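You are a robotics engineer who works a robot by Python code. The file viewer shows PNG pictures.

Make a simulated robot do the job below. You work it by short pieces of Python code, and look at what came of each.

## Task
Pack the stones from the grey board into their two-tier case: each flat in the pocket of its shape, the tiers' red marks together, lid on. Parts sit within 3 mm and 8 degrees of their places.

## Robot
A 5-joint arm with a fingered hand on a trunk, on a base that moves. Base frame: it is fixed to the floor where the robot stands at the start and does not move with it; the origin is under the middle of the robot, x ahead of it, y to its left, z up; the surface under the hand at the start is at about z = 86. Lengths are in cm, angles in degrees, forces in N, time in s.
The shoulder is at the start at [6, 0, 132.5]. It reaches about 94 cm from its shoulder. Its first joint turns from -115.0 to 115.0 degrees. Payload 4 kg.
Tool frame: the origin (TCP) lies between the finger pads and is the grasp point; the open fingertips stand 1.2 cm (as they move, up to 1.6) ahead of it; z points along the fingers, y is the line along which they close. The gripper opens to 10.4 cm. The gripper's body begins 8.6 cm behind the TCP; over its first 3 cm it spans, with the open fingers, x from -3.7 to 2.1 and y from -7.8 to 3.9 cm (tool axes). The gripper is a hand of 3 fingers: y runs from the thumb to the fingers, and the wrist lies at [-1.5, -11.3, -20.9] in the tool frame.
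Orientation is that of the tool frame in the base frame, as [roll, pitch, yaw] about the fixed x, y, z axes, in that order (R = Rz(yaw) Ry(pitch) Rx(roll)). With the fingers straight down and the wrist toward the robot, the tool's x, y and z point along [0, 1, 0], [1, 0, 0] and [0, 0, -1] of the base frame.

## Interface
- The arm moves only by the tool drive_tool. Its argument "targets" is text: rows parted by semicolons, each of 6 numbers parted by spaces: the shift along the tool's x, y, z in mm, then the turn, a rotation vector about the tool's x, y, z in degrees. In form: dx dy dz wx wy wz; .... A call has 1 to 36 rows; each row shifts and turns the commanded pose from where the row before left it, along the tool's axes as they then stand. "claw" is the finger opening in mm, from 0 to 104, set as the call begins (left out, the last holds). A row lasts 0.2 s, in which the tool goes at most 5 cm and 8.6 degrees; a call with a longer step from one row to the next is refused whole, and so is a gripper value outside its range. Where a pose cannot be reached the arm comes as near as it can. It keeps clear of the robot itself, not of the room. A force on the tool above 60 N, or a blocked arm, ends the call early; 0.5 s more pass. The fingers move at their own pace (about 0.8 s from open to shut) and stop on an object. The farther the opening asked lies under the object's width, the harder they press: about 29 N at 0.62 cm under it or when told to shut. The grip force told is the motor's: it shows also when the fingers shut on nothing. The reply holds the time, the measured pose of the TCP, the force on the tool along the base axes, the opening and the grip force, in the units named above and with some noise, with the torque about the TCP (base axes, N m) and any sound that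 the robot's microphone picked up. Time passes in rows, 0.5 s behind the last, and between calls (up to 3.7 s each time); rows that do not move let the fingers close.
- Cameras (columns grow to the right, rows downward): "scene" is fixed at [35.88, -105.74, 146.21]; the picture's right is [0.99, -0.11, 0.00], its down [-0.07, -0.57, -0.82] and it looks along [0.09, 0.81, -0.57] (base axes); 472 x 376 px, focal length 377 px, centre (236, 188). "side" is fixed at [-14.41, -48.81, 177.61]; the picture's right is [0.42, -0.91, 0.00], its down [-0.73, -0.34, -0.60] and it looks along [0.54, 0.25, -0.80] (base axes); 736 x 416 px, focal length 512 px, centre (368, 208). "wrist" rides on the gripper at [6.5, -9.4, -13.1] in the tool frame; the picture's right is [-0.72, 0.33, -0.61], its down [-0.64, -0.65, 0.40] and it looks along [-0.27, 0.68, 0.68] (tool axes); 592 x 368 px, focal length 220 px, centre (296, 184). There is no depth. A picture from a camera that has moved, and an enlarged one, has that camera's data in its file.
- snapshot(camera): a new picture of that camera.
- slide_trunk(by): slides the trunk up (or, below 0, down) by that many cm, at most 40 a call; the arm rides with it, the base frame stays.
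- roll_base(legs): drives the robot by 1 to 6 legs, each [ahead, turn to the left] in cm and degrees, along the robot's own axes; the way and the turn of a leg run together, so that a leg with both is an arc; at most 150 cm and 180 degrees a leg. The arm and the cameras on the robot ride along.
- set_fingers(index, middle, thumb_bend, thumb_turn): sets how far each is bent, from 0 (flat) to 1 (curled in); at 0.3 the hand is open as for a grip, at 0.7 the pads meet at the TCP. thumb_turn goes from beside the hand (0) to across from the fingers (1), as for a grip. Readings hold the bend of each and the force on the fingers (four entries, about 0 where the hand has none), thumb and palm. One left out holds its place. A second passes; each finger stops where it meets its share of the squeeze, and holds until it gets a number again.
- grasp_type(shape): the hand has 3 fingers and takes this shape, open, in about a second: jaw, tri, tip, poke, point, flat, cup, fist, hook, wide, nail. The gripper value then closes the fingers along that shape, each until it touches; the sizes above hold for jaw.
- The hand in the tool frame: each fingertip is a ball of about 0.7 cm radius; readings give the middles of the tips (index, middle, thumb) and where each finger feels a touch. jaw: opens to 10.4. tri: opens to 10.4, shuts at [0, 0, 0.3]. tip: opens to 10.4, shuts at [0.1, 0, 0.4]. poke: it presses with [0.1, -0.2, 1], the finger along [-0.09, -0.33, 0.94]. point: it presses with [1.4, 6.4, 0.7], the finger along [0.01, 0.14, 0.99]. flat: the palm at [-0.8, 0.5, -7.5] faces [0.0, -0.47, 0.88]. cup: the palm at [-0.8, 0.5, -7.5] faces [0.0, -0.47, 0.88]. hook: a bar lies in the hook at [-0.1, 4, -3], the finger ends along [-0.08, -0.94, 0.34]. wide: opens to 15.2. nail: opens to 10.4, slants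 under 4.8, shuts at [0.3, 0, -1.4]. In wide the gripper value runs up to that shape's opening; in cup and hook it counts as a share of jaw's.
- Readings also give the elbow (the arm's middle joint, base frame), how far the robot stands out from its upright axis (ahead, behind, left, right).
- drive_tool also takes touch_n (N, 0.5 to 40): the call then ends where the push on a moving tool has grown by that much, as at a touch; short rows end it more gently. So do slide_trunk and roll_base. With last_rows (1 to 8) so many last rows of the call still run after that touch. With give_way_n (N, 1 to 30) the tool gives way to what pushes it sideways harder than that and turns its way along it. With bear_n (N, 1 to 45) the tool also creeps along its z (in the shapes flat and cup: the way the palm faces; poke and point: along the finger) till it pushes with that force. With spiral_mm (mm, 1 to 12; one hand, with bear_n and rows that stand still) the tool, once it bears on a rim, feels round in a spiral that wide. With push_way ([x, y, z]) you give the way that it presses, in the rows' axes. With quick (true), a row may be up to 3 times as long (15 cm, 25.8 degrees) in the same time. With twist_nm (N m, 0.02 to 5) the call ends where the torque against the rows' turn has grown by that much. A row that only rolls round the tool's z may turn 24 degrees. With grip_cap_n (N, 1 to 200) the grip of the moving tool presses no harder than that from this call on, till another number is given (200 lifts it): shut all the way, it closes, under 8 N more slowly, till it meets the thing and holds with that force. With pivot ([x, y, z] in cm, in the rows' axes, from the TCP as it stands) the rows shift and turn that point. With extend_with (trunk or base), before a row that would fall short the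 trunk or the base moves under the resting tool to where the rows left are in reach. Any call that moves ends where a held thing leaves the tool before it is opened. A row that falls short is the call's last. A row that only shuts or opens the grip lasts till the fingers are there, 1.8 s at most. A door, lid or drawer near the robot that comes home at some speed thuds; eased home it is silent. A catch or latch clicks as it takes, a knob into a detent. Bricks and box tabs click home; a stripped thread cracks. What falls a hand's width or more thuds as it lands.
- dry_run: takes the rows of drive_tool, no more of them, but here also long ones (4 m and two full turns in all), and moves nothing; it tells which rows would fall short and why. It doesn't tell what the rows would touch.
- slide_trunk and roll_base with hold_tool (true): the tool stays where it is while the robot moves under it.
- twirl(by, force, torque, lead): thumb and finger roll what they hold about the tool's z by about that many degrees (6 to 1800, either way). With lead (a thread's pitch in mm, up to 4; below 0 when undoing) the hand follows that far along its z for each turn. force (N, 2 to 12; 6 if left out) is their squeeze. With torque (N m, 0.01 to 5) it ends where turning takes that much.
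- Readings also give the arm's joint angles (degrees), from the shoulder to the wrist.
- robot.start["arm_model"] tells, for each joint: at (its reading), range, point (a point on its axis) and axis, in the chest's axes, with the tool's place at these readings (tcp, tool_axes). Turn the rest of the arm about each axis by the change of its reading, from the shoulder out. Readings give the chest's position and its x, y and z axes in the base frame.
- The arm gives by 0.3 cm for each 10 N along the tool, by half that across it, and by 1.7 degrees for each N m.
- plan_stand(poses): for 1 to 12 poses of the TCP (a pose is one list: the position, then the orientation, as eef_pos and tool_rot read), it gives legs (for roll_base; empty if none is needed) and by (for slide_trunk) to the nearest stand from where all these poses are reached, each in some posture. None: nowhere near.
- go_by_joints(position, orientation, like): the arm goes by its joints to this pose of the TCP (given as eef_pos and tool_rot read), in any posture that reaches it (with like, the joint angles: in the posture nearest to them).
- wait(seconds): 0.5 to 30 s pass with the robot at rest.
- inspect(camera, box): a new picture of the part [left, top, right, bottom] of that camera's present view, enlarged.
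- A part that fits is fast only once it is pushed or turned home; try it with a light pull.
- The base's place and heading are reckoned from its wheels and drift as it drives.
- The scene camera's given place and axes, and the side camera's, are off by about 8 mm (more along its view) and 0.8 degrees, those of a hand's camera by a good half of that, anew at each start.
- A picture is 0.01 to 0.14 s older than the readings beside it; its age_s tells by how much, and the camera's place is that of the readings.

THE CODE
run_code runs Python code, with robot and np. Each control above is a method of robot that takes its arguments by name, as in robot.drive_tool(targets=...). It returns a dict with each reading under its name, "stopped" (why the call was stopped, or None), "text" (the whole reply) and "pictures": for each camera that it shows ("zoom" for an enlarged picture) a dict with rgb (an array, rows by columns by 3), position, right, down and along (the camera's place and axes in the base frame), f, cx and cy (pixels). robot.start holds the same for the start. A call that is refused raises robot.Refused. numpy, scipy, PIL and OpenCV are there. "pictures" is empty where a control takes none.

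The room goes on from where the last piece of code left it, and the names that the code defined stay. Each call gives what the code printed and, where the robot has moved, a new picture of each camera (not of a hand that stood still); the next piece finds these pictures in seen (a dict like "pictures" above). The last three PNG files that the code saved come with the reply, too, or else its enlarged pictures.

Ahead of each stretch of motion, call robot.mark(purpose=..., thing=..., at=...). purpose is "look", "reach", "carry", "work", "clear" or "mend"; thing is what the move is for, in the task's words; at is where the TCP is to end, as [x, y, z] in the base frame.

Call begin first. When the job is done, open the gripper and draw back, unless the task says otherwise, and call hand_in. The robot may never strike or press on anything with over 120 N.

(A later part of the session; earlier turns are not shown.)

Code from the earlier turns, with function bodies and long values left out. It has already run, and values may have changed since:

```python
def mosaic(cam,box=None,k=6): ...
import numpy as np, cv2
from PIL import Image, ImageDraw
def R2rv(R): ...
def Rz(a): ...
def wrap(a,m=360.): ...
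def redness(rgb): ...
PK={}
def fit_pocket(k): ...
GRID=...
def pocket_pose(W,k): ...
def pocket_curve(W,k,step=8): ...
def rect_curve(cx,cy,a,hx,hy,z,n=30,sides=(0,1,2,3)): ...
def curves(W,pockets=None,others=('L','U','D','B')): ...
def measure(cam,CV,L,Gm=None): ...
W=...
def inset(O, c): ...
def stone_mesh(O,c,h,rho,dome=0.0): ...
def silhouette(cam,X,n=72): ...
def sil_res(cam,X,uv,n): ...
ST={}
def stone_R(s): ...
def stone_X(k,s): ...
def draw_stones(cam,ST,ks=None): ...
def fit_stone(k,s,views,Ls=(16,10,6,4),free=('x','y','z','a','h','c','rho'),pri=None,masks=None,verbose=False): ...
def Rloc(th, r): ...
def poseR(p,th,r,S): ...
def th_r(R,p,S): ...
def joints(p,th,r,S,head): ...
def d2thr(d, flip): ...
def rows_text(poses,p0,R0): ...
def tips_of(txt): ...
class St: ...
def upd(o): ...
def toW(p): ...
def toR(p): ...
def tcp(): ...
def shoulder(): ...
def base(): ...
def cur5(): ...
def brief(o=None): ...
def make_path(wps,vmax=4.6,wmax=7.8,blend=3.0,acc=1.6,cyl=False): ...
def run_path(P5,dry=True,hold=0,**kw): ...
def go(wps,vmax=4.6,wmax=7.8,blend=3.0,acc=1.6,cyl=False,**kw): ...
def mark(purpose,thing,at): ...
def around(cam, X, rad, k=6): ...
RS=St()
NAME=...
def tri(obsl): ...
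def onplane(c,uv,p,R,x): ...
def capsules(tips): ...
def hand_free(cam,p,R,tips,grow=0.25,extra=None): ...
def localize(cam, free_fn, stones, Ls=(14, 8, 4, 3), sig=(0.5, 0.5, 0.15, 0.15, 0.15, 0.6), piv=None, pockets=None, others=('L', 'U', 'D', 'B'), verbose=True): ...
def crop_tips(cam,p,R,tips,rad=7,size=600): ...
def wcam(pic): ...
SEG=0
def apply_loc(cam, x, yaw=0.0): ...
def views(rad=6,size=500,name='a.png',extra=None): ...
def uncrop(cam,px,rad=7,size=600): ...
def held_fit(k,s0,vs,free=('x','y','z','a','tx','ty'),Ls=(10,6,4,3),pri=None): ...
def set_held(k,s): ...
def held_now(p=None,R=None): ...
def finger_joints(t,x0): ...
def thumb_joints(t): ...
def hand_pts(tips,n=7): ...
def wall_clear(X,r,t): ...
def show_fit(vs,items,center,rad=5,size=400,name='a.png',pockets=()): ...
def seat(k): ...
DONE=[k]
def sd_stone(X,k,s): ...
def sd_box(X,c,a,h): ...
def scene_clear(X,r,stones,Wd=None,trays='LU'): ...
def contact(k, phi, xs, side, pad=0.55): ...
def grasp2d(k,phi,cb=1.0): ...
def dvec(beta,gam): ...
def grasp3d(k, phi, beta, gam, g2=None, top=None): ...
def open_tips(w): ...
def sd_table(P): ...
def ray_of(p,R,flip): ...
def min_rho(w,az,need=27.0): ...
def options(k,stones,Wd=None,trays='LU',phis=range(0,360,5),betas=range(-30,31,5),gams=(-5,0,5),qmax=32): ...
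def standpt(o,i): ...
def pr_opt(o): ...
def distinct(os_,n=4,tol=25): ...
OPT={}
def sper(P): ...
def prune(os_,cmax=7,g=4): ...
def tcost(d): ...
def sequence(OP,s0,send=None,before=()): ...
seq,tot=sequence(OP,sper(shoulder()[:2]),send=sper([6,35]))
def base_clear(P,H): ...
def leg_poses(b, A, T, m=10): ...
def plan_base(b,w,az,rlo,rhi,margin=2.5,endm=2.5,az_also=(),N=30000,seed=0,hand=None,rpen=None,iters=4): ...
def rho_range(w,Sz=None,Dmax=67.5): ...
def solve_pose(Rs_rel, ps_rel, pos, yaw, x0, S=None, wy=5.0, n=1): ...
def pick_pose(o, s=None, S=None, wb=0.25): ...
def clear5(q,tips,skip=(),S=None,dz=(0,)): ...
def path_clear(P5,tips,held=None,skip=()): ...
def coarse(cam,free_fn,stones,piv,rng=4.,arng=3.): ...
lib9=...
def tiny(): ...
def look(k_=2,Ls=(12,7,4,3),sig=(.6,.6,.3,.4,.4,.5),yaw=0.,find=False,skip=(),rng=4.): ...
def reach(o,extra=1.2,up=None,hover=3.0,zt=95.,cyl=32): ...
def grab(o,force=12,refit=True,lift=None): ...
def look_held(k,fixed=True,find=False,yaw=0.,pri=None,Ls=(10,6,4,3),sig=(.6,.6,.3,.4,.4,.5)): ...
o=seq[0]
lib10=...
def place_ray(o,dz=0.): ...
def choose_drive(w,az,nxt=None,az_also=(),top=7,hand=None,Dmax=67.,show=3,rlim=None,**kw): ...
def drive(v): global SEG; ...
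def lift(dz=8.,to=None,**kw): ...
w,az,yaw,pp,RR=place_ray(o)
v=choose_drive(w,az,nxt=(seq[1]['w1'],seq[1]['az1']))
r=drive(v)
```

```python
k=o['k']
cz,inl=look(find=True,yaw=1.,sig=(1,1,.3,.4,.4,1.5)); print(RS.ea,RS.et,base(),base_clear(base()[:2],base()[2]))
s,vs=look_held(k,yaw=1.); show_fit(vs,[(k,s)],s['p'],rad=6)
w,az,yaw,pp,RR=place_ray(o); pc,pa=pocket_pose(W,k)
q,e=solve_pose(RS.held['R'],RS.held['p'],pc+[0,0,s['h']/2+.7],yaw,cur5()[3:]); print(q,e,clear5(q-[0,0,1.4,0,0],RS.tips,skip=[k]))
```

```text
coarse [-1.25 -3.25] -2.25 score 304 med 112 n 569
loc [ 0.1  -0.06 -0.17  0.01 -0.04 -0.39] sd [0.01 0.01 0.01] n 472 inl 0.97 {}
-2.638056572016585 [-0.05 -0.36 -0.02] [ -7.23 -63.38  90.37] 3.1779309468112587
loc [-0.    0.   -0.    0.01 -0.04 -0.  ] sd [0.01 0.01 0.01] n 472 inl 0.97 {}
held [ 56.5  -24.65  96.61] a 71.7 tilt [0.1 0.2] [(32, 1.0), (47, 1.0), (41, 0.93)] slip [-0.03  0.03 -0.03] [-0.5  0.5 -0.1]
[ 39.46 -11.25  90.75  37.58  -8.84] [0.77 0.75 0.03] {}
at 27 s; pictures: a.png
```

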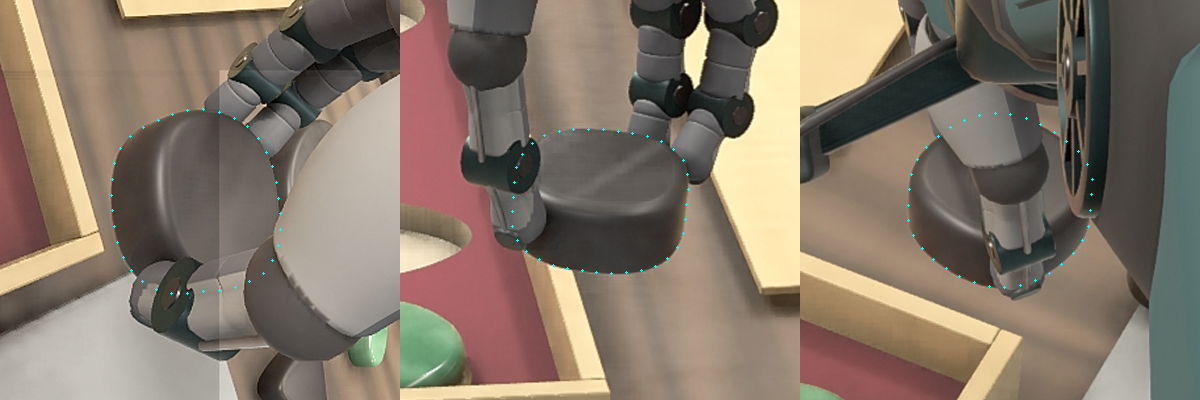

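```python
lib11=r'''
def drive(v):
    global SEG
    r=upd(robot.roll_base(legs=[[round(float(a),1),round(float(t),1)] for a,t in v['legs']])); SEG+=1; print('odo',base().round(1),'planned',v['end'].round(1),'t',r['time_s'],'stop',r['stopped'])
    if not r['stopped']:
        RS.ea=wrap(v['end'][2]-RS.hr); RS.et=np.r_[v['end'][:2]-(Rz(RS.ea)@np.r_[RS.br,0])[:2],RS.et[2]]
    return r
def relocate(rng=4.):
    cz,inl=look(find=True,yaw=1.,sig=(1,1,.3,.4,.4,1.5),rng=rng); b=base(); print('base',b.round(1),'clear %.1f'%base_clear(b[:2],b[2])); return inl
def place_pose(o,dz,off=(0,0)):
    k=o['k']; pc,pa=pocket_pose(W,k); yaw=place_ray(o)[2]; h=RS.held
    x0=d2thr(h['R']@[0,0,-1.],o['f2'])
    return solve_pose(h['R'],h['p'],pc+[off[0],off[1],ST[k]['h']/2+dz],yaw,np.clip(x0,[-79,-169],[79,169]),n=PK[k]['n'])
def ins_depth(k,q,gap=0.12):
    # how far the pose q may sink before a fingertip or the stone bottoms
    R=poseR(q[:3],q[3],q[4],shoulder())[0]; zt=(q[:3]+RS.tips@R.T)[:,2]-[.72,.72,.8]; zin=W[k[0]+'in']
    zb=stone_X(k,held_now(q[:3],R))[:,2].min()
    return min(zt.min()-zin-gap,zb-(zin-(1.06 if k[0]=='L' else .74))-0.03),zb-zin
def hover(o,dz=0.65,zt=None,off=(0,0),pre=None,cyl=30):
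    k=o['k']; q,e=place_pose(o,dz,off); c=cur5(); zt=zt or W[k[0]+'z']+4.2
    top=q.copy(); top[2]=max(zt,q[2]+2)
    P5=make_path((pre or [])+[top,q],vmax=4.0,blend=2.2,cyl=cyl); cl=path_clear(P5,RS.tips,RS.held); d,zb=ins_depth(k,q)
    print('hover',q.round(1),'err',e.round(1),'path',cl,'in',clear5(q,RS.tips,skip=[k],dz=(0,-d/2,-d)),'depth %.2f'%(d-zb),'D %.1f'%joints(q[:3],q[3],q[4],shoulder(),0)['D'])
    assert min(cl.values(),default=1)>0.0
    mark('carry',NAME[k],q[:3]-[0,0,d]); run_path(P5); brief(); return check(o,off)
def check(o,off=(0,0)):
    k=o['k']; s,vs=look_held(k); pc,pa=pocket_pose(W,k); yaw=place_ray(o)[2]
    RS.err=((pc-s['p'])[:2]+off,wrap(yaw-s['a']) if PK[k]['n'] else 0.)
    print('to pocket',RS.err[0].round(2),'yaw %.1f'%RS.err[1]); show_fit(vs,[(k,s)],s['p'],rad=6,pockets=[k]); return s
def insert(o,off=(0,0),gap=0.12,touch=4):
    k=o['k']; c=cur5(); q,e=place_pose(o,0.25,off); d,zb=ins_depth(k,q,gap); q2=q.copy(); q2[2]-=d
    if zb<0.1: q[2]+=0.1-zb
    print('insert',(q2-c).round(2),'err',e.round(1),'depth %.2f'%(d-zb),clear5(q2,RS.tips,skip=[k]))
    F0=np.array(RS.o['contact_force'])
    r=go([q,q2],vmax=0.4,wmax=2,acc=0.4,blend=0.15,touch_n=touch); brief(); RS.qin=q2
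    print('reached dz %.2f'%(tcp()[0][2]-q2[2]),'dF',(np.array(r['contact_force'])-F0).round(1)); return r
def release(o,extra=0.6,show=True):
    k=o['k']; w=RS.g['w']+0.1+extra; p,R=tcp(); mark('clear',NAME[k],p+[0,0,7])
    upd(robot.drive_tool(targets='0 0 0 0 0 0',claw=round(w*10))); RS.claw=round(w*10); brief()
    yaw=place_ray(o)[2]; RS.held=None; ST[k]=seat(k); ST[k]['a']=yaw
    if k not in DONE: DONE.append(k)
    if show: verify(k)
def verify(k):
    p,R=tcp(); c=ST[k]['p']; vs=[wcam(mosaic('wrist',[200,135,380,330],k=3)),around('scene',c,4.5),around('side',c,4.5)]
    show_fit(vs,[],c,rad=5.5); im=np.array(Image.open('a.png')); size=400
    s=ST[k]; V=stone_X(k,s); top=V[V[:,2]>W[k[0]+'in']]
    for i,cam in enumerate(vs):
        uv=cam.proj(c); sc=size/(2*5.5*cam.f/((c-cam.p)@cam.R[:,2]))
        o_=inset(PK[k]['O'],s['c']); ring=np.c_[o_,np.zeros(len(o_))]@stone_R(s).T+[c[0],c[1],W[k[0]+'in']]
        for P in silhouette(cam,np.vstack([top,ring]),40)[0]: cv2.circle(im,tuple(((P-uv)*sc+size/2+[i*size,0]).astype(int)),1,(0,255,255),-1)
    Image.fromarray(im).save('a.png')
'''
open('lib11.py','w').write(lib11); exec(lib11)
hover(o)
if np.linalg.norm(RS.err[0])<0.4 and abs(RS.err[1])<4:
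    r=insert(o)
    if not r['stopped']: release(o)
```

```text
hover [ 39.5 -11.3  90.7  37.6  -8.8] err [0.8 0.8 0. ] path {} in {} depth 0.86 D 58.1
t 29.6 stop: None | tcp [ 39.53 -11.33  90.78] th,r [37.6 -8.7] yaw_y 50.6 F [-0.5, 0.1, -0.9] w 4.64 grip 11.4 ff [6.8, 4.6, 0.0, 0.1, 11.8, 0.0] base [ -7.3 -63.4  90.4] Sz 132.5
loc [ 0.03  0.03  0.11 -0.03  0.09 -0.01] sd [0.01 0.01 0.01] n 725 inl 0.96 {}
held [ 39.72 -11.5   89.95] a 87.3 tilt [0.6 1. ] [(32, 1.0), (43, 1.0), (33, 0.88)] slip [ 0.01 -0.02 -0.02] [0.4 0.  0.1]
to pocket [-0.07  0.06] yaw 0.4
insert [-0.08  0.06 -1.66  0.31 -0.36] err [0.7 0.7 0. ] depth 0.84 {}
t 31.6 stop: stopped in row 5: the force on the tool changed by as much as was asked; the commanded pose now lies on the row's line, as far along as the tool got | tcp [ 39.48 -11.01  89.12] th,r [38.  -9.1] yaw_y 51.2 F [-0.6, 0.0, 1.3] w 4.58 grip 12.1 ff [9.4, 4.2, 0.1, 0.1, 11.2, 0.1] base [ -7.2 -63.4  90.4] Sz 132.5
reached dz -0.10 dF [-0.1 -0.1  2.2]
at 32 s; pictures: scene, wrist, side, a.png
```

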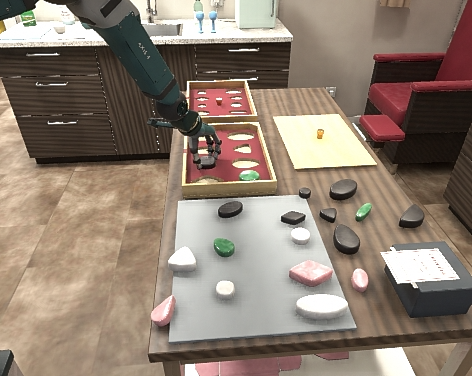

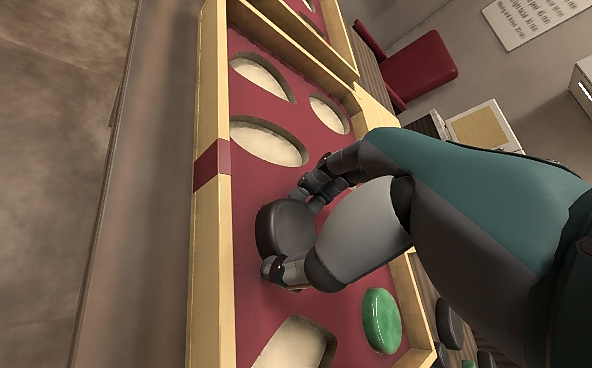

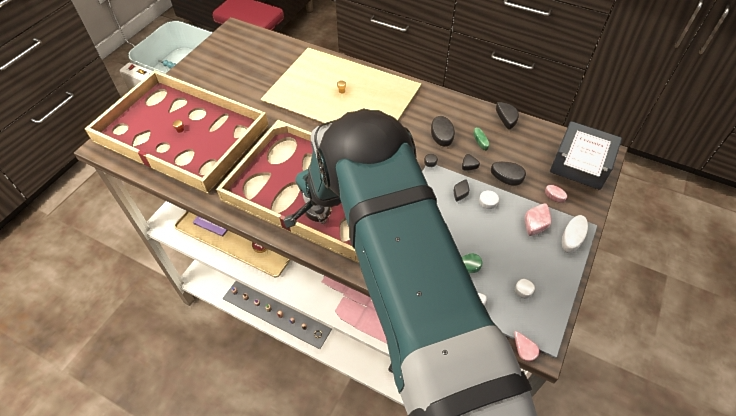

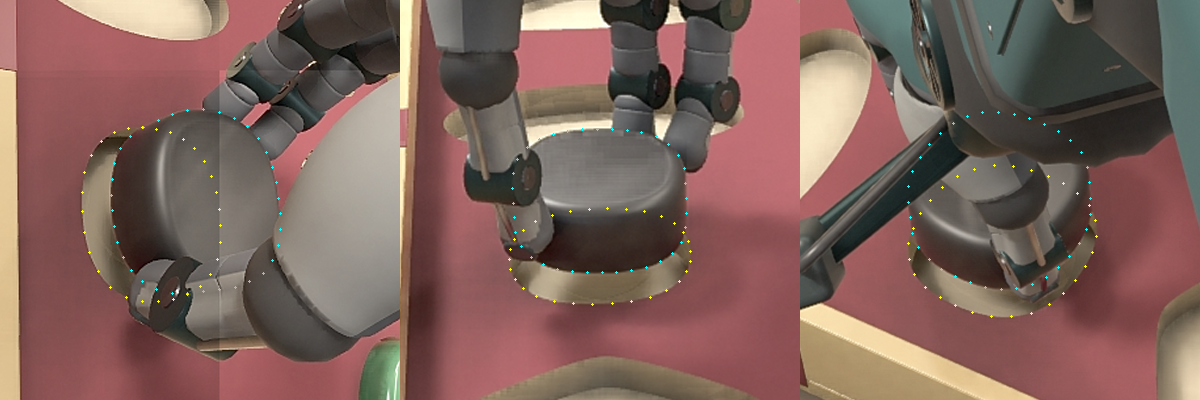

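```python
release(o)
nx=seq[1]; print(base())
for kk in ['L_long','L_dia','L_half','L_egg','L_tri','L_oval']: OPT[kk]=options(kk,dict(ST),phis=range(0,360,5),betas=range(-25,26,5),gams=(-4,0,4))
OPT['L_half']=[x for x in OPT['L_half'] if x['w']<6]
OP={kk:prune(OPT[kk]) for kk in OPT if kk not in DONE}
seq,tot=sequence(OP,sper(shoulder()[:2]),send=sper([6,35])); print(tot)
for x in seq: pr_opt(x)
```

```text
t 32.9 stop: None | tcp [ 39.51 -11.07  89.11] th,r [37.9 -9.2] yaw_y 51.2 F [0.0, -0.6, -0.2] w 5.69 grip 10.3 ff [0.0, 0.0, 0.0, 0.1, 1.6, 0.0] base [ -7.2 -63.4  90.4] Sz 132.5
[ -7.23 -63.39  90.45]
50.62056756164363
L_long c1.8 phi80 b15 g-4 q8 du0.1 w4.3 ins0.80 f00 az57/60 r22/64 m0.30(L_dia)/2.11(L_sq) S [ 38. -93.] [  2. -70.]
L_half c5.7 phi250 b25 g0 q18 du0.1 w4.8 ins0.65 f01 az81/38 r41/62 m4.57(U_long)/0.52(wallL) S [ 77. -94.] [  3. -26.]
L_tri c1.5 phi240 b-10 g0 q5 du0.1 w5.3 ins0.71 f10 az-28/11 r48/37 m4.32(U_sq)/0.51(wallL) S [  3. -30.] [  3. -15.]
L_oval c2.8 phi305 b-10 g0 q18 du0.1 w6.3 ins0.71 f00 az-10/-44 r60/50 m3.15(U_long)/0.22(wallL) S [  3. -17.] [ 6. 47.]
L_dia c1.3 phi65 b-10 g0 q4 du0.1 w5.0 ins0.71 f00 az71/76 r27/62 m1.78(L_long)/0.09(wallL) S [ 47. -93.] [ 23. -92.]
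L_egg c1.8 phi300 b-10 g0 q14 du-0.1 w5.8 ins0.71 f00 az42/-49 r52/54 m3.70(U_long)/0.75(L_round) S [ 22. -91.] [ 5. 37.]
at 33 s; pictures: scene, wrist, side, a.png
```

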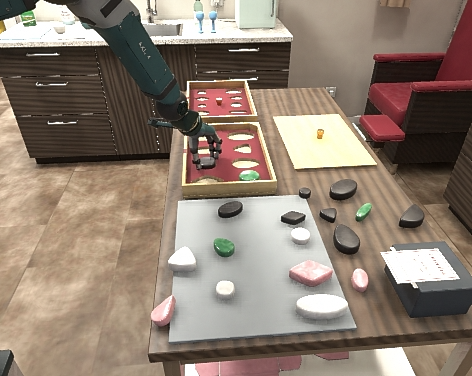

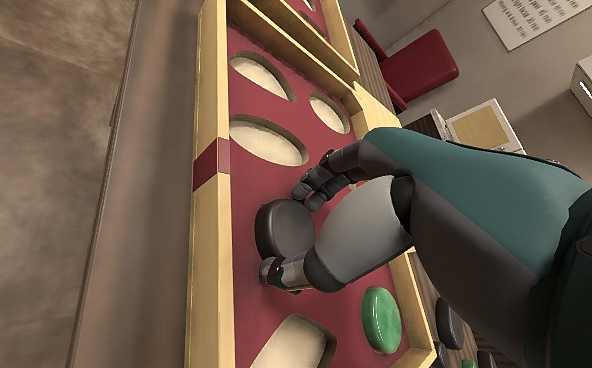

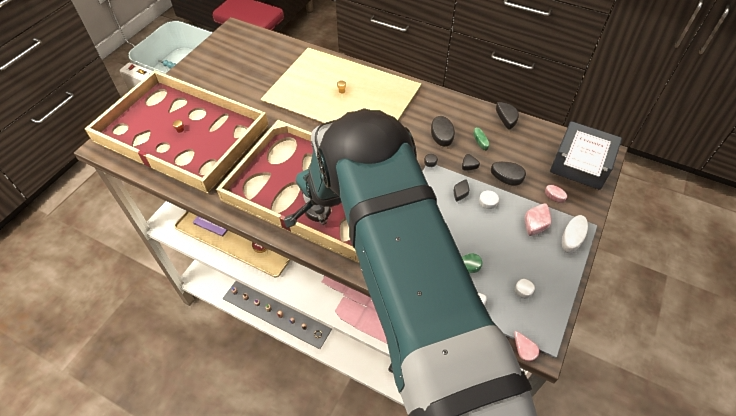

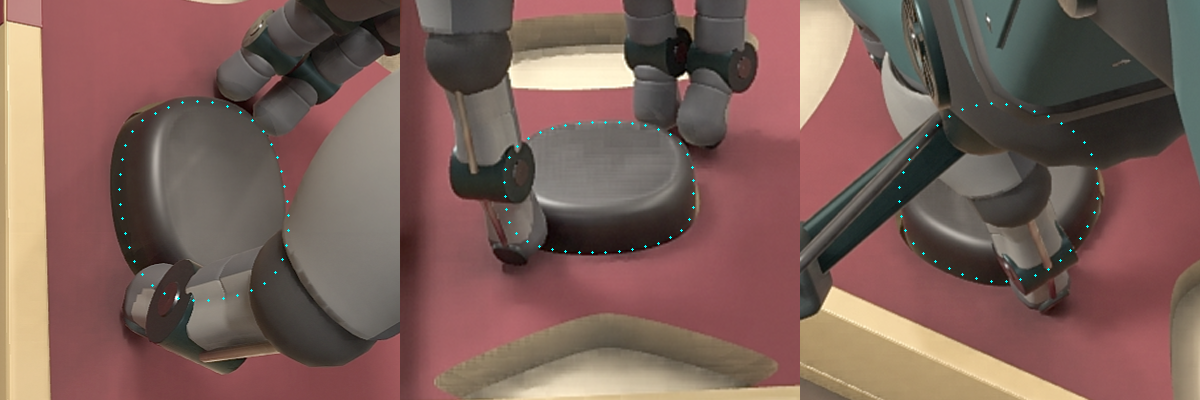

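```python
def ins_depth(k,q,gap=0.12):
    R=poseR(q[:3],q[3],q[4],shoulder())[0]; zt=(q[:3]+RS.tips@R.T)[:,2]-[.75,.75,.92]; zin=W[k[0]+'in']
    zb=stone_X(k,held_now(q[:3],R))[:,2].min()
    return min(zt.min()-zin-gap,zb-(zin-(1.06 if k[0]=='L' else .74))-0.03),zb-zin
lift(9); last=o['k']; verify(last)
o=seq[0]
v=choose_drive(o['w1'],o['az1'],nxt=(o['w2'],o['az2']),margin=3.5,endm=3.0)
```

```text
t 34.6 stop: None | tcp [ 39.33 -11.09  98.19] th,r [38. -9.] yaw_y 51.1 F [0.0, -0.3, -0.1] w 5.89 grip 0.0 ff [0.1, 0.0, 0.0, 0.0, 0.1, 0.1] base [ -7.2 -63.4  90.4] Sz 132.5
106 221 [[-39.0, 50.0], [-28.0, -0.0]] [  30. -115.  140.] rho 43.9 of 62.6
106 223 [[-38.0, 49.0], [-29.0, -5.0]] [  29. -116.  134.] rho 45.1 of 62.6
107 223 [[-40.0, 51.0], [-27.0, 8.0]] [  32. -113.  150.] rho 42.2 of 62.6
at 35 s; pictures: scene, wrist, side, a.png
```

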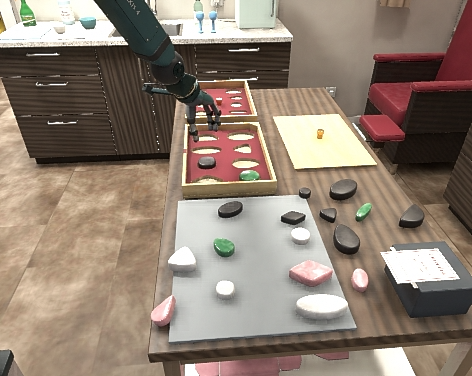

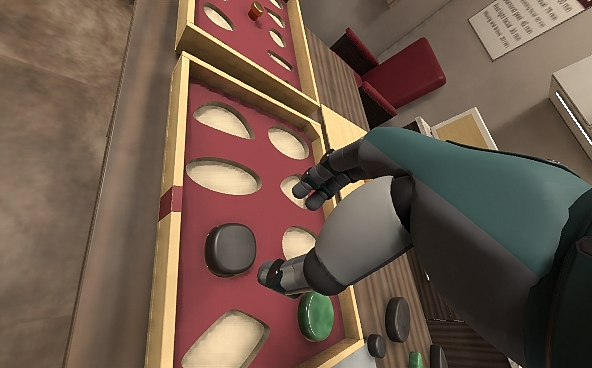

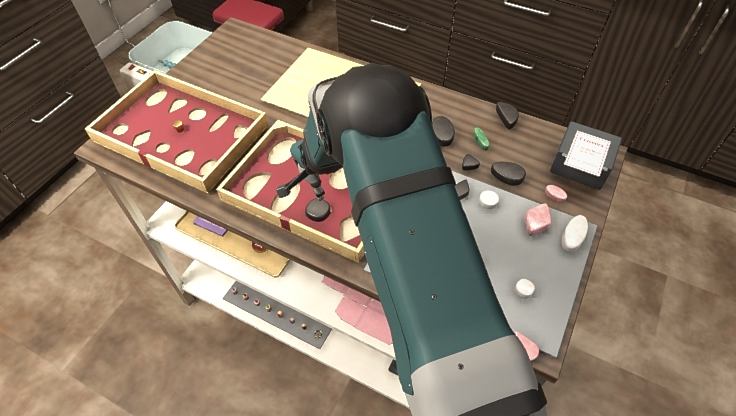

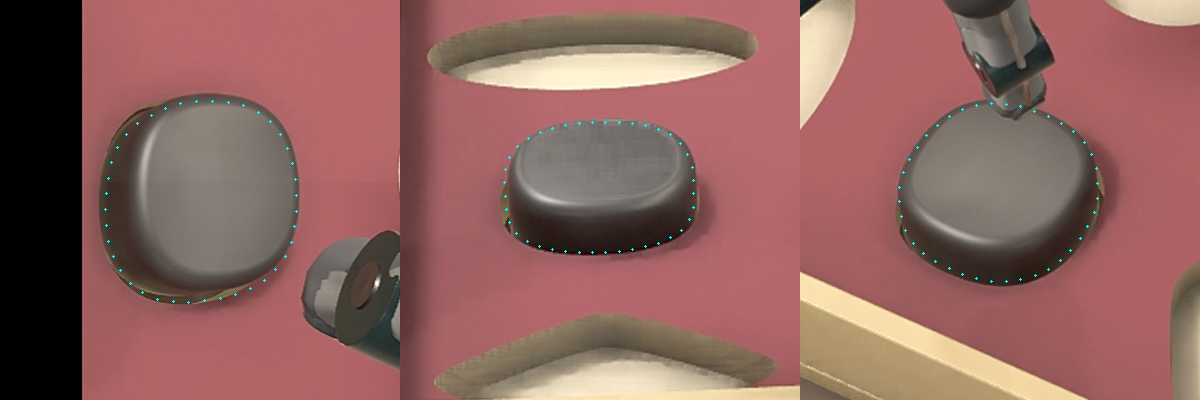

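```python
mark('reach',NAME[o['k']],ST[o['k']]['p']+[0,0,1]); r=drive(v); inl=relocate(); tiny()
```

```text
odo [  31.1 -115.3  141.3] planned [  30.4 -115.   140.4] t 39.1 stop None
coarse [ 1.   -0.75] -1.5 score 61 med 17 n 680
loc [-0.05 -0.19  0.03 -0.2   0.05  1.33] sd [0.05 0.06 0.1 ] n 111 inl 0.94 {}
base [  31.1 -116.   140.2] clear 9.0
at 39 s; pictures: scene, wrist, side, z.png
```

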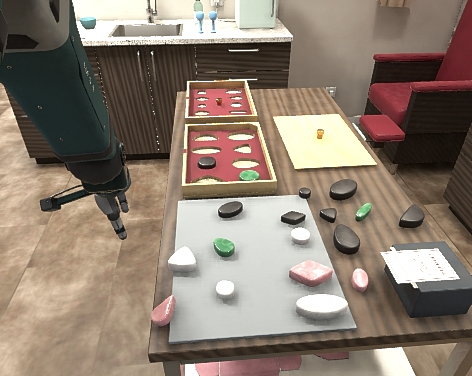

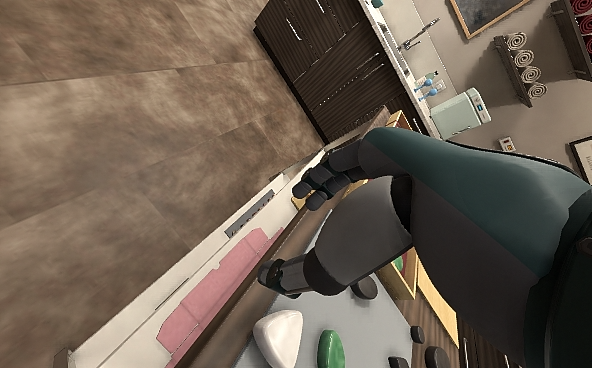

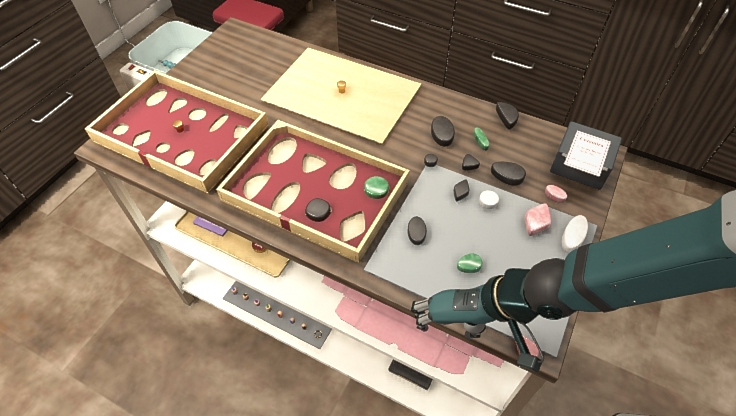

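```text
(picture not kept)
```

```python
def grab(o,force=12,yaw=1.):
    k=o['k']; cz,inl=look(yaw=yaw); assert inl>0.7
    q,g=pick_pose(o); RS.g=g; c=cur5(); mid=q.copy(); mid[2]=c[2]-1.0
    cl=clear5(q,RS.tips,dz=(0,.7,1.4))
    print('corr',(q-c).round(2),'phi %.0f beta %.1f gam %.1f'%(g['phi'],g['beta'],g['gam']),cl)
    assert min(cl.values(),default=1)>-0.05
    r=go([mid,q],vmax=1.5,acc=0.8,blend=0.6); brief()
    assert not r['stopped'] and np.linalg.norm(r['contact_force'])<4 and max(r['finger forces'])<1.5
    r=upd(robot.drive_tool(targets='0 0 0 0 0 0',claw=0,grip_cap_n=force)); RS.claw=0; brief(); print('tips',RS.tips.tolist(),'touch',r.get('touch'))
    set_held(k,ST[k]); s0=ST[k]
    s,vs=look_held(k); print('moved',(s['p']-s0['p']).round(2),'turned %.1f'%wrap(s['a']-s0['a'])); show_fit(vs,[(k,s)],s['p'],rad=6)
reach(o,extra=1.0,hover=3.2); grab(o)
```

```text
pick [ 57.  -63.1  89.   43.1 -21. ] phi 80 beta 14.2 gam -4.0 q 8 w 4.25 z [1.73 2.16 1.59] clear {'L_dia': 0.34} path {} D 50.4
t 41.9 stop: None | tcp [ 56.91 -63.22  92.24] th,r [ 42.9 -20.8] yaw_y 74.4 F [0.3, -1.0, 0.0] w 5.19 grip 0.0 ff [0.0, 0.0, 0.0, 0.0, 0.0, 0.0] base [  31.  -115.9  140.3] Sz 132.6
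loc [-0.28 -0.13 -0.01  0.02  0.2  -0.17] sd [0.01 0.01 0.01] n 712 inl 0.95 {}
corr [ 0.38  0.21 -3.24  0.23 -0.59] phi 80 beta 14.5 gam -4.0 {'L_dia': 0.43, 'L_long': 0.36}
t 43.2 stop: None | tcp [ 57.09 -63.06  89.19] th,r [ 43.2 -21.7] yaw_y 74.7 F [0.5, 0.0, -0.8] w 5.19 grip 0.0 ff [0.0, 0.0, 0.0, 0.0, 0.0, 0.0] base [  30.6 -115.9  140.1] Sz 132.5
t 44.7 stop: None | tcp [ 57.07 -63.05  89.09] th,r [ 43.2 -21.7] yaw_y 74.8 F [0.6, -0.4, -1.4] w 3.69 grip 12.0 ff [6.8, 4.0, 0.0, 0.0, 11.5, 0.0] base [  30.6 -115.9  140.1] Sz 132.6
tips [[0.6, 2.24, 0.43], [-1.17, 2.32, 0.34], [0.02, -2.97, 0.29]] touch [[0.5, 1.71, 0.38], [-1.06, 1.89, 0.62], [0.11, -2.53, 0.38]]
loc [-0.11  0.06 -0.05 -0.04  0.04 -0.06] sd [0.01 0.01 0.01] n 546 inl 0.93 {}
held [ 57.1  -63.24  88.01] a -6.1 tilt [-0.3 -0. ] [(36, 1.0), (20, 1.0), (42, 0.9)] slip [-0.06 -0.09 -0.01] [ 0.3 -0.1  0.4]
moved [-0.08 -0.04 -0.03] turned -0.5
at 45 s; pictures: scene, wrist, side, a.png
```

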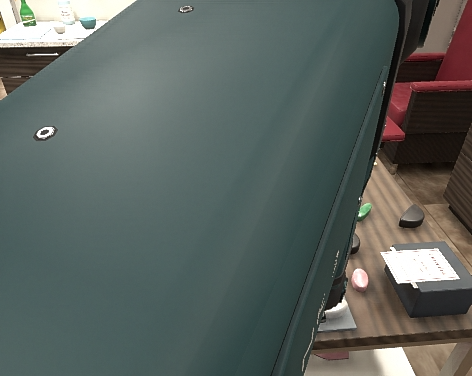

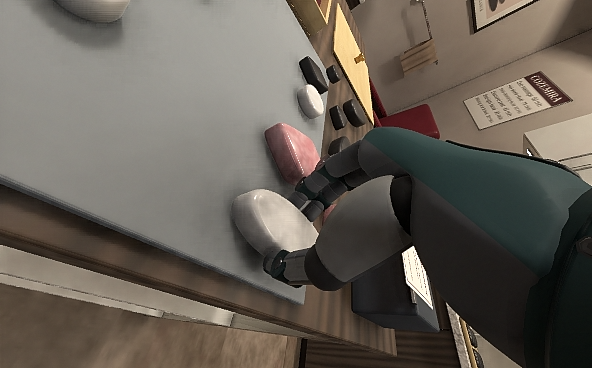

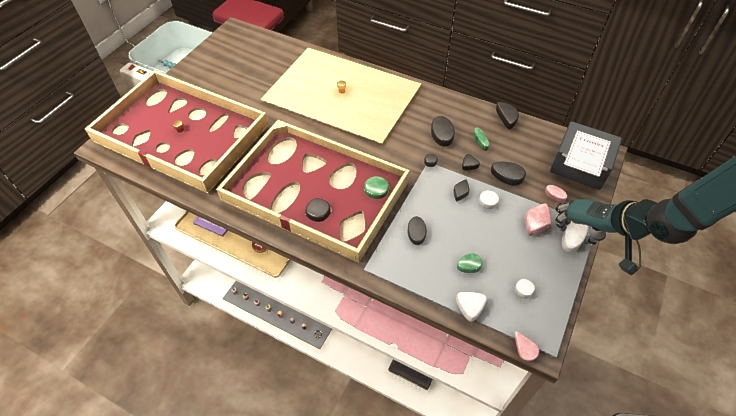

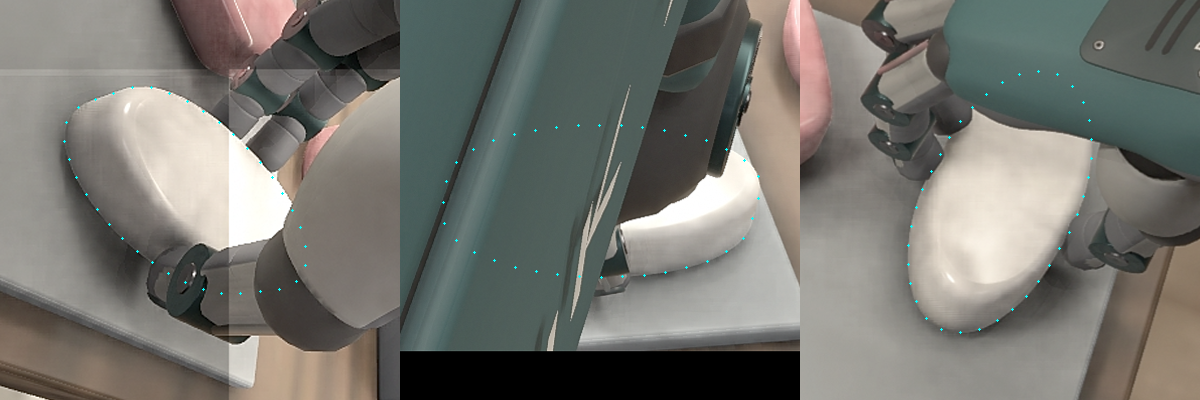

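```python
w,az,yaw,pp,RR=place_ray(o); print(az,yaw,pp,min_rho(w,az,27.5))
mark('carry',NAME[o['k']],pp)
lift(8.5); r=upd(robot.slide_trunk(by=-12,hold_tool=True)); brief()
v=choose_drive(w,az,nxt=(seq[1]['w1'],seq[1]['az1']),margin=3.,endm=2.5,Dmax=67.8); tiny()
```

```text
61.58536699671441 -2.378916973191248 [39.84 -2.76 90.13] 66.5
t 46.8 stop: None | tcp [ 56.98 -63.1   97.5 ] th,r [ 43.2 -21.7] yaw_y 74.7 F [0.0, -0.9, -2.2] w 3.6 grip 12.1 ff [8.0, 2.7, 0.0, 0.0, 10.6, 0.0] base [  30.5 -115.8  140.1] Sz 132.5
t 49.3 stop: None | tcp [ 56.99 -62.95  97.65] th,r [ 43.2 -21.6] yaw_y 74.7 F [0.3, 0.4, -1.3] w 3.54 grip 12.5 ff [8.2, 2.9, 0.0, 0.0, 10.5, 0.1] base [  30.5 -115.8  140.1] Sz 131.8
130 307 [[42.0, -3.0], [14.0, -94.0]] [ -1. -75.  43.] rho 64.1 of 64.1
139 319 [[46.0, -5.0], [14.0, -106.0]] [ -2. -74.  30.] rho 63.6 of 64.1
150 331 [[48.0, -3.0], [15.0, -122.0]] [ -2. -72.  15.] rho 63.2 of 64.1
at 49 s; pictures: scene, wrist, side, z.png
```

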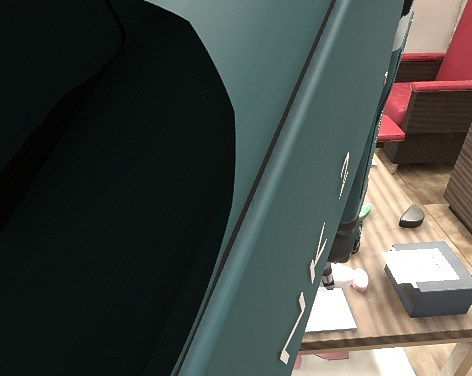

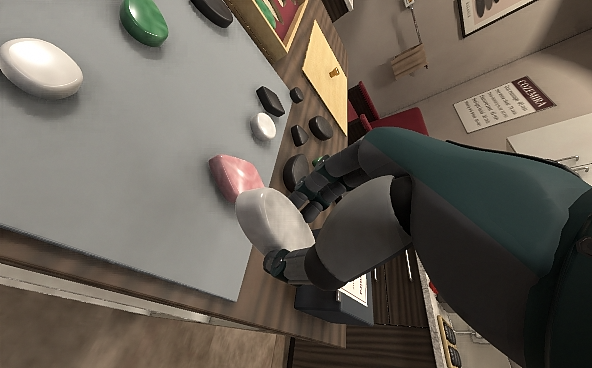

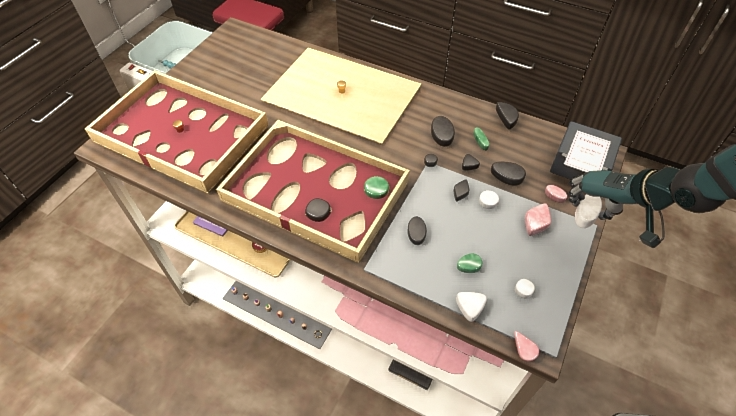

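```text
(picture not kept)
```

```python
print(RS.o['text']); k=o['k']; s,vs=look_held(k); show_fit(vs,[(k,s)],s['p'],rad=6)
print(joints(*[cur5()[:3],cur5()[3],cur5()[4]],shoulder(),base()[2]))
```

```text
time_s: 49.3
eef_pos: [59.14, -58.71, 97.59]
tool_rot: [175.9, 14.6, 167.5]
contact_force: [0.3, 0.4, -1.3]
moment: [0.03, 0.01, 0.01]
gripper_width: 3.54
grip_force: 12.5
shape: jaw
bend: [0.59, 0.59, 0.55, 1.0]
finger forces: [8.2, 2.9, 0.0, 0.0, 10.5, 0.1]
fingertips: [[0.6, 2.24, 0.43], [-1.13, 2.23, 0.45], [0.03, -2.91, 0.35]]
touch: [[0.49, 1.84, 0.38], [-0.97, 1.82, 0.64], [0.11, -2.43, 0.28]]
joint angles: [82.6, 52.7, 0.0, 107.7, 0.0, -23.6, -21.7]
elbow: [45.53, -83.85, 149.3]
out of reach, approached as far as the arm can: row 1
trunk travel left (down, up): [-83.2, 15.8]
robot x, y, heading: [36.21, -113.23, 144.2]
stands out: [28.6, 28.6, 32.6, 63.2]
chest position: [36.3, -113.2, 131.79]
chest axes: [[-0.8088, 0.5881, 0.0], [-0.5881, -0.8088, 0.0002], [0.0002, 0.0002, 1.0]]
loc [ 0.12 -0.02 -0.04 -0.04 -0.   -0.05] sd [0.01 0.01 0.02] n 814 inl 0.97 {}
held [ 57.13 -63.16  96.5 ] a -6.1 tilt [1.4 8.8] [(37, 1.0), (30, 0.97), (44, 1.0)] slip [0.15 0.01 0.04] [0.8 9.  0.4]
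{'q1': np.float64(82.59366823647599), 'q2': np.float64(52.488306072592394), 'q4': np.float64(107.80390660761921), 'q6': np.float64(-23.470813718276474), 'q7': np.float64(-21.614462521692598), 'D': np.float64(46.9450388805837)}
at 49 s; pictures: a.png
```

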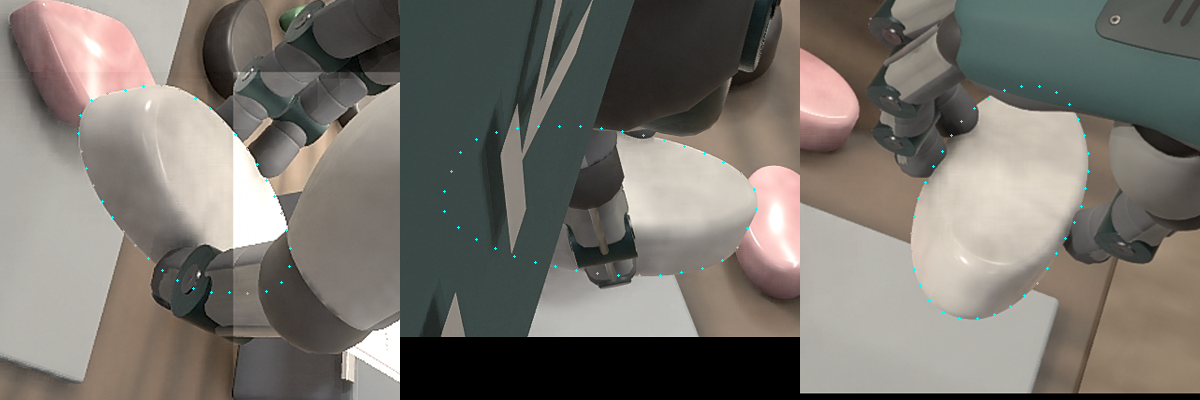

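```python
upd(robot.wait(seconds=1.0)); brief(); print(RS.tips.tolist(),RS.o.get('touch')); s,vs=look_held(k,fixed=False); tiny()
R=tcp()[1]; print('tips in stone frame',((tcp()[0]+RS.tips@R.T-s['p'])@stone_R(s)).round(2).tolist())
for a in (-3,-2,-1,1,2,3): print(a,robot.dry_run(targets=f'0 0 0 0 0 {a}')['text'][:20],end='|')
```

```text
t 50.3 stop: None | tcp [ 57.13 -62.97  97.61] th,r [ 43.2 -21.6] yaw_y 74.7 F [-0.6, 0.1, -1.4] w 3.47 grip 11.6 ff [8.3, 3.0, 0.0, 0.0, 10.9, 0.1] base [  30.6 -115.8  140.1] Sz 131.8
[[0.6, 2.24, 0.43], [-1.13, 2.23, 0.45], [0.11, -2.93, 0.26]] [[0.6, 1.81, 0.32], [-0.96, 1.82, 0.72], [0.23, -2.41, 0.26]]
loc [-0.01  0.01 -0.   -0.04 -0.   -0.05] sd [0.01 0.01 0.02] n 814 inl 0.97 {}
held [ 57.04 -63.17  96.59] a -5.8 tilt [1.3 8.9] [(38, 0.97)] slip [ 0.06 -0.02 -0.12] [ 0.1  0.1 -0.4]
tips in stone frame [[-0.13, 2.53, 0.57], [1.44, 2.22, 1.24], [-0.55, -2.64, 0.47]]
-3 every row is in reac|-2 every row is in reac|-1 every row is in reac|1 every row is in reac|2 every row is in reac|3 every row is in reac|
at 50 s; pictures: scene, wrist, side, z.png
```

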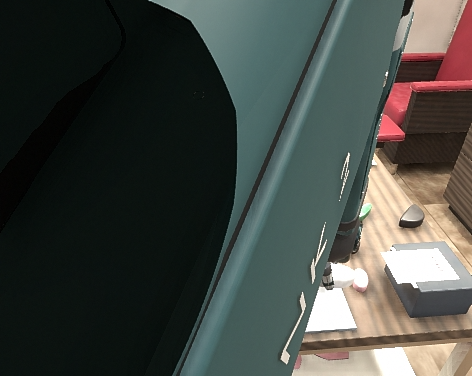

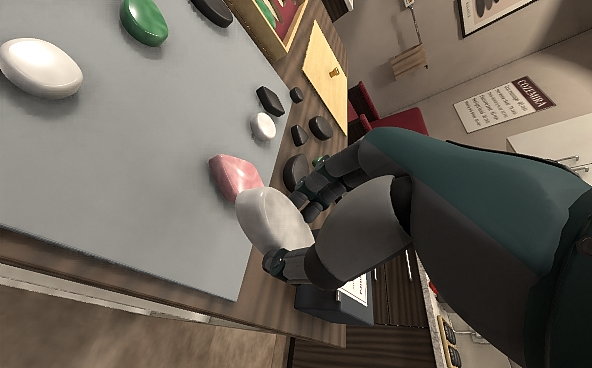

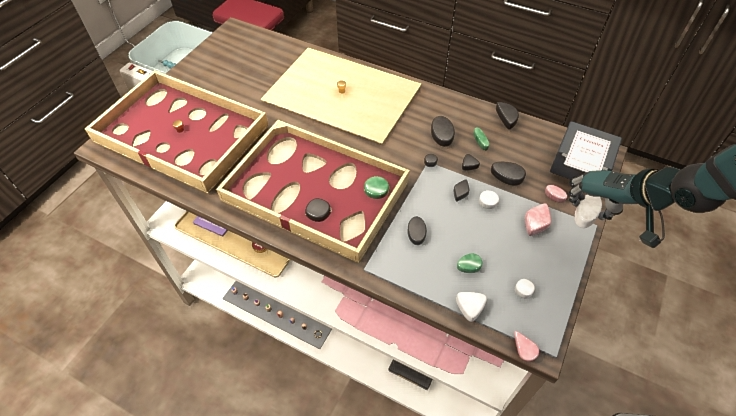

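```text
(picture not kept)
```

```python
w,az,yaw,pp,RR=place_ray(o); print(az,yaw,pp,min_rho(w,az,27.5)); o['az2']=az
v=choose_drive(w,az,nxt=(seq[1]['w1'],seq[1]['az1']),margin=3.,endm=3,Dmax=67.); tiny()
```

```text
53.12579023138136 -2.378916973191248 [39.9  -2.78 90.1 ] 49.0
102 249 [[31.0, -3.0], [29.0, -38.0]] [ -6. -70. 100.] rho 62.9 of 62.9
112 269 [[41.0, -2.0], [20.0, -52.0]] [ -8. -71.  86.] rho 62.9 of 62.9
114 278 [[40.0, -0.0], [25.0, -65.0]] [ -7. -68.  74.] rho 59.4 of 62.9
at 50 s; pictures: z.png
```

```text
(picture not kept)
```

```python
mark('carry',NAME[k],pp); r=drive(v); inl=relocate(); assert inl>0.7
s,vs=look_held(k,fixed=False)
hover(o)
```

```text
odo [ -5.9 -71.3  98.4] planned [ -6.2 -70.5  99.9] t 54.7 stop None
coarse [-0.25 -0.25] 0.0 score 360 med 145 n 556
loc [ 0.1  -0.04  0.04  0.06  0.09  0.19] sd [0.01 0.01 0.01] n 600 inl 0.99 {}
base [ -6.3 -70.9 100.1] clear 3.8
loc [-0.    0.    0.    0.06  0.09 -0.  ] sd [0.01 0.01 0.01] n 600 inl 0.99 {}
held [ 47.74 -47.62  96.6 ] a -46.4 tilt [6.3 5.9] [(38, 1.0)] slip [-0.03 -0.03 -0.02] [ 0.4 -0.3  0.4]
hover [ 39.9  -2.7  90.7  47.5 -33.2] err [-0.4 -0.5 -0. ] path {} in {} depth 0.58 D 67.3
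t 58.8 stop: None | tcp [39.93 -2.79 90.89] th,r [ 47.6 -33.3] yaw_y 79.3 F [-1.0, 0.3, -1.3] w 3.46 grip 12.0 ff [8.4, 2.2, 0.1, 0.1, 10.6, 0.1] base [ -6.3 -70.9 100.1] Sz 132.0
loc [-0.03 -0.16  0.03 -0.06  0.1   0.07] sd [0.01 0.01 0.01] n 860 inl 0.85 {}
held [40.08 -3.19 89.85] a -4.8 tilt [2.1 1.3] [(38, 0.87), (55, 0.85), (20, 0.7)] slip [0.   0.02 0.11] [-0.8  2.2  3.1]
to pocket [-0.08  0.2 ] yaw 2.4
at 59 s; pictures: scene, wrist, side, a.png
```

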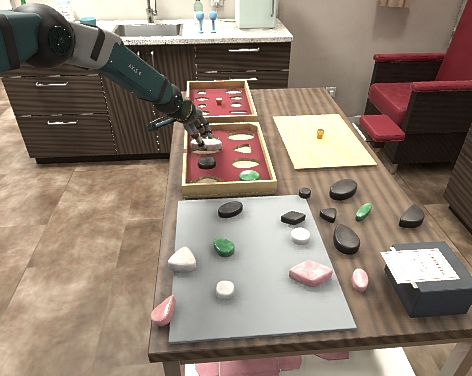

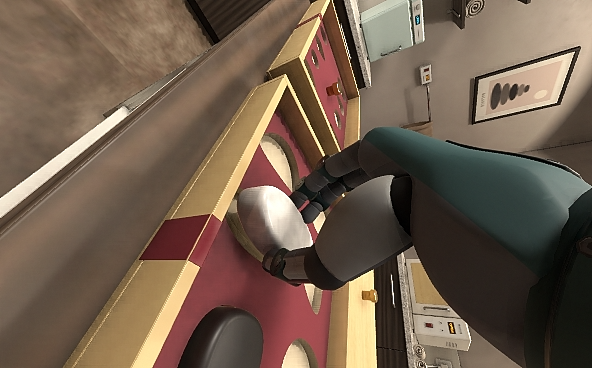

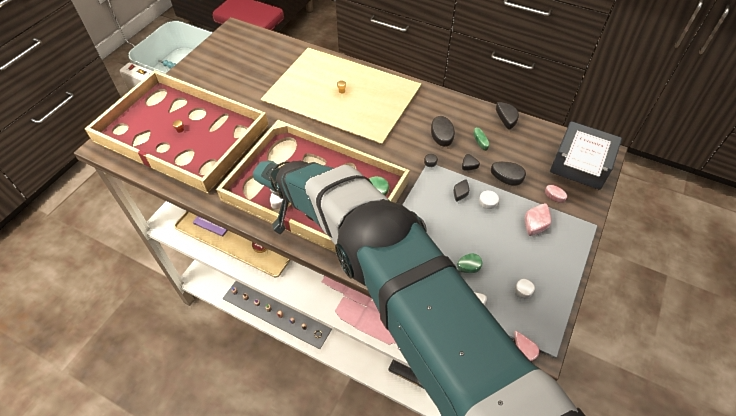

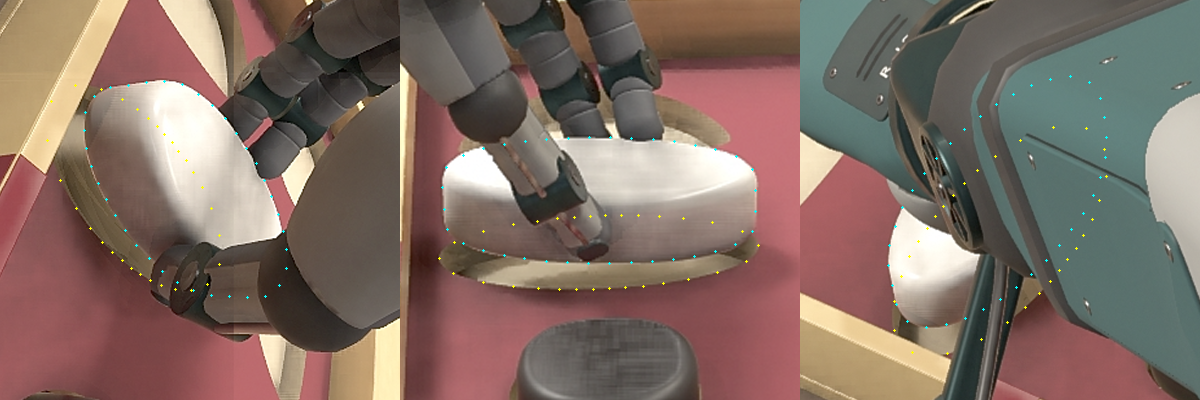

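```python
p,R=tcp(); cz=wcam(mosaic('wrist',[200,135,380,330],k=3)); c1=around('scene',p,5); s=held_now()
for vv in ([cz],[c1],[cz,c1]):
    t=held_fit(k,s,vv,Ls=(5,3,3)); print(t['p'],round(t['a'],1),t['tilt'],t['fit'])
set_held(k,t)
r=insert(o)
s,vs=look_held(k,fixed=False); print(pocket_pose(W,k)); verify(k) if False else show_fit([vs[0],around('scene',p,5),around('side',p,5)],[(k,s)],s['p'],rad=6,pockets=[k])
```

```text
[39.98 -3.22 89.92] -4.0 [2.68 2.2 ] [(38, 0.92)]
[40.08 -3.29 89.9 ] -4.6 [2.13 1.25] [(56, 0.89)]
[40.08 -3.17 89.84] -4.8 [2.73 1.34] [(37, 0.97), (56, 0.84)]
insert [-0.11  0.22 -1.5  -1.33 -3.18] err [0.2 0.3 0. ] depth 0.77 {}
t 60.7 stop: stopped in row 6: the force on the tool changed by as much as was asked; the commanded pose now lies on the row's line, as far along as the tool got | tcp [39.81 -2.71 89.49] th,r [ 46.  -36.3] yaw_y 81.8 F [0.5, -0.2, -2.4] w 3.48 grip 12.1 ff [8.6, 2.3, 0.1, 0.0, 10.8, 0.1] base [ -6.3 -71.1 100.1] Sz 132.0
reached dz 0.06 dF [ 1.5 -0.5 -1.1]
loc [ 0.06  0.05 -0.01 -0.04  0.02 -0.09] sd [0.01 0.01 0.01] n 785 inl 0.75 {'U_long': 0.0, 'U_dia': 0.3}
held [40.24 -2.86 88.33] a -5.4 tilt [0.1 0.4] [(31, 0.87)] slip [-0.1   0.08  0.14] [ 1.2 -0.3  2.7]
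(array([40.  , -2.99, 87.96]), np.float64(-2.378916973191248))
at 61 s; pictures: scene, wrist, side, a.png
```

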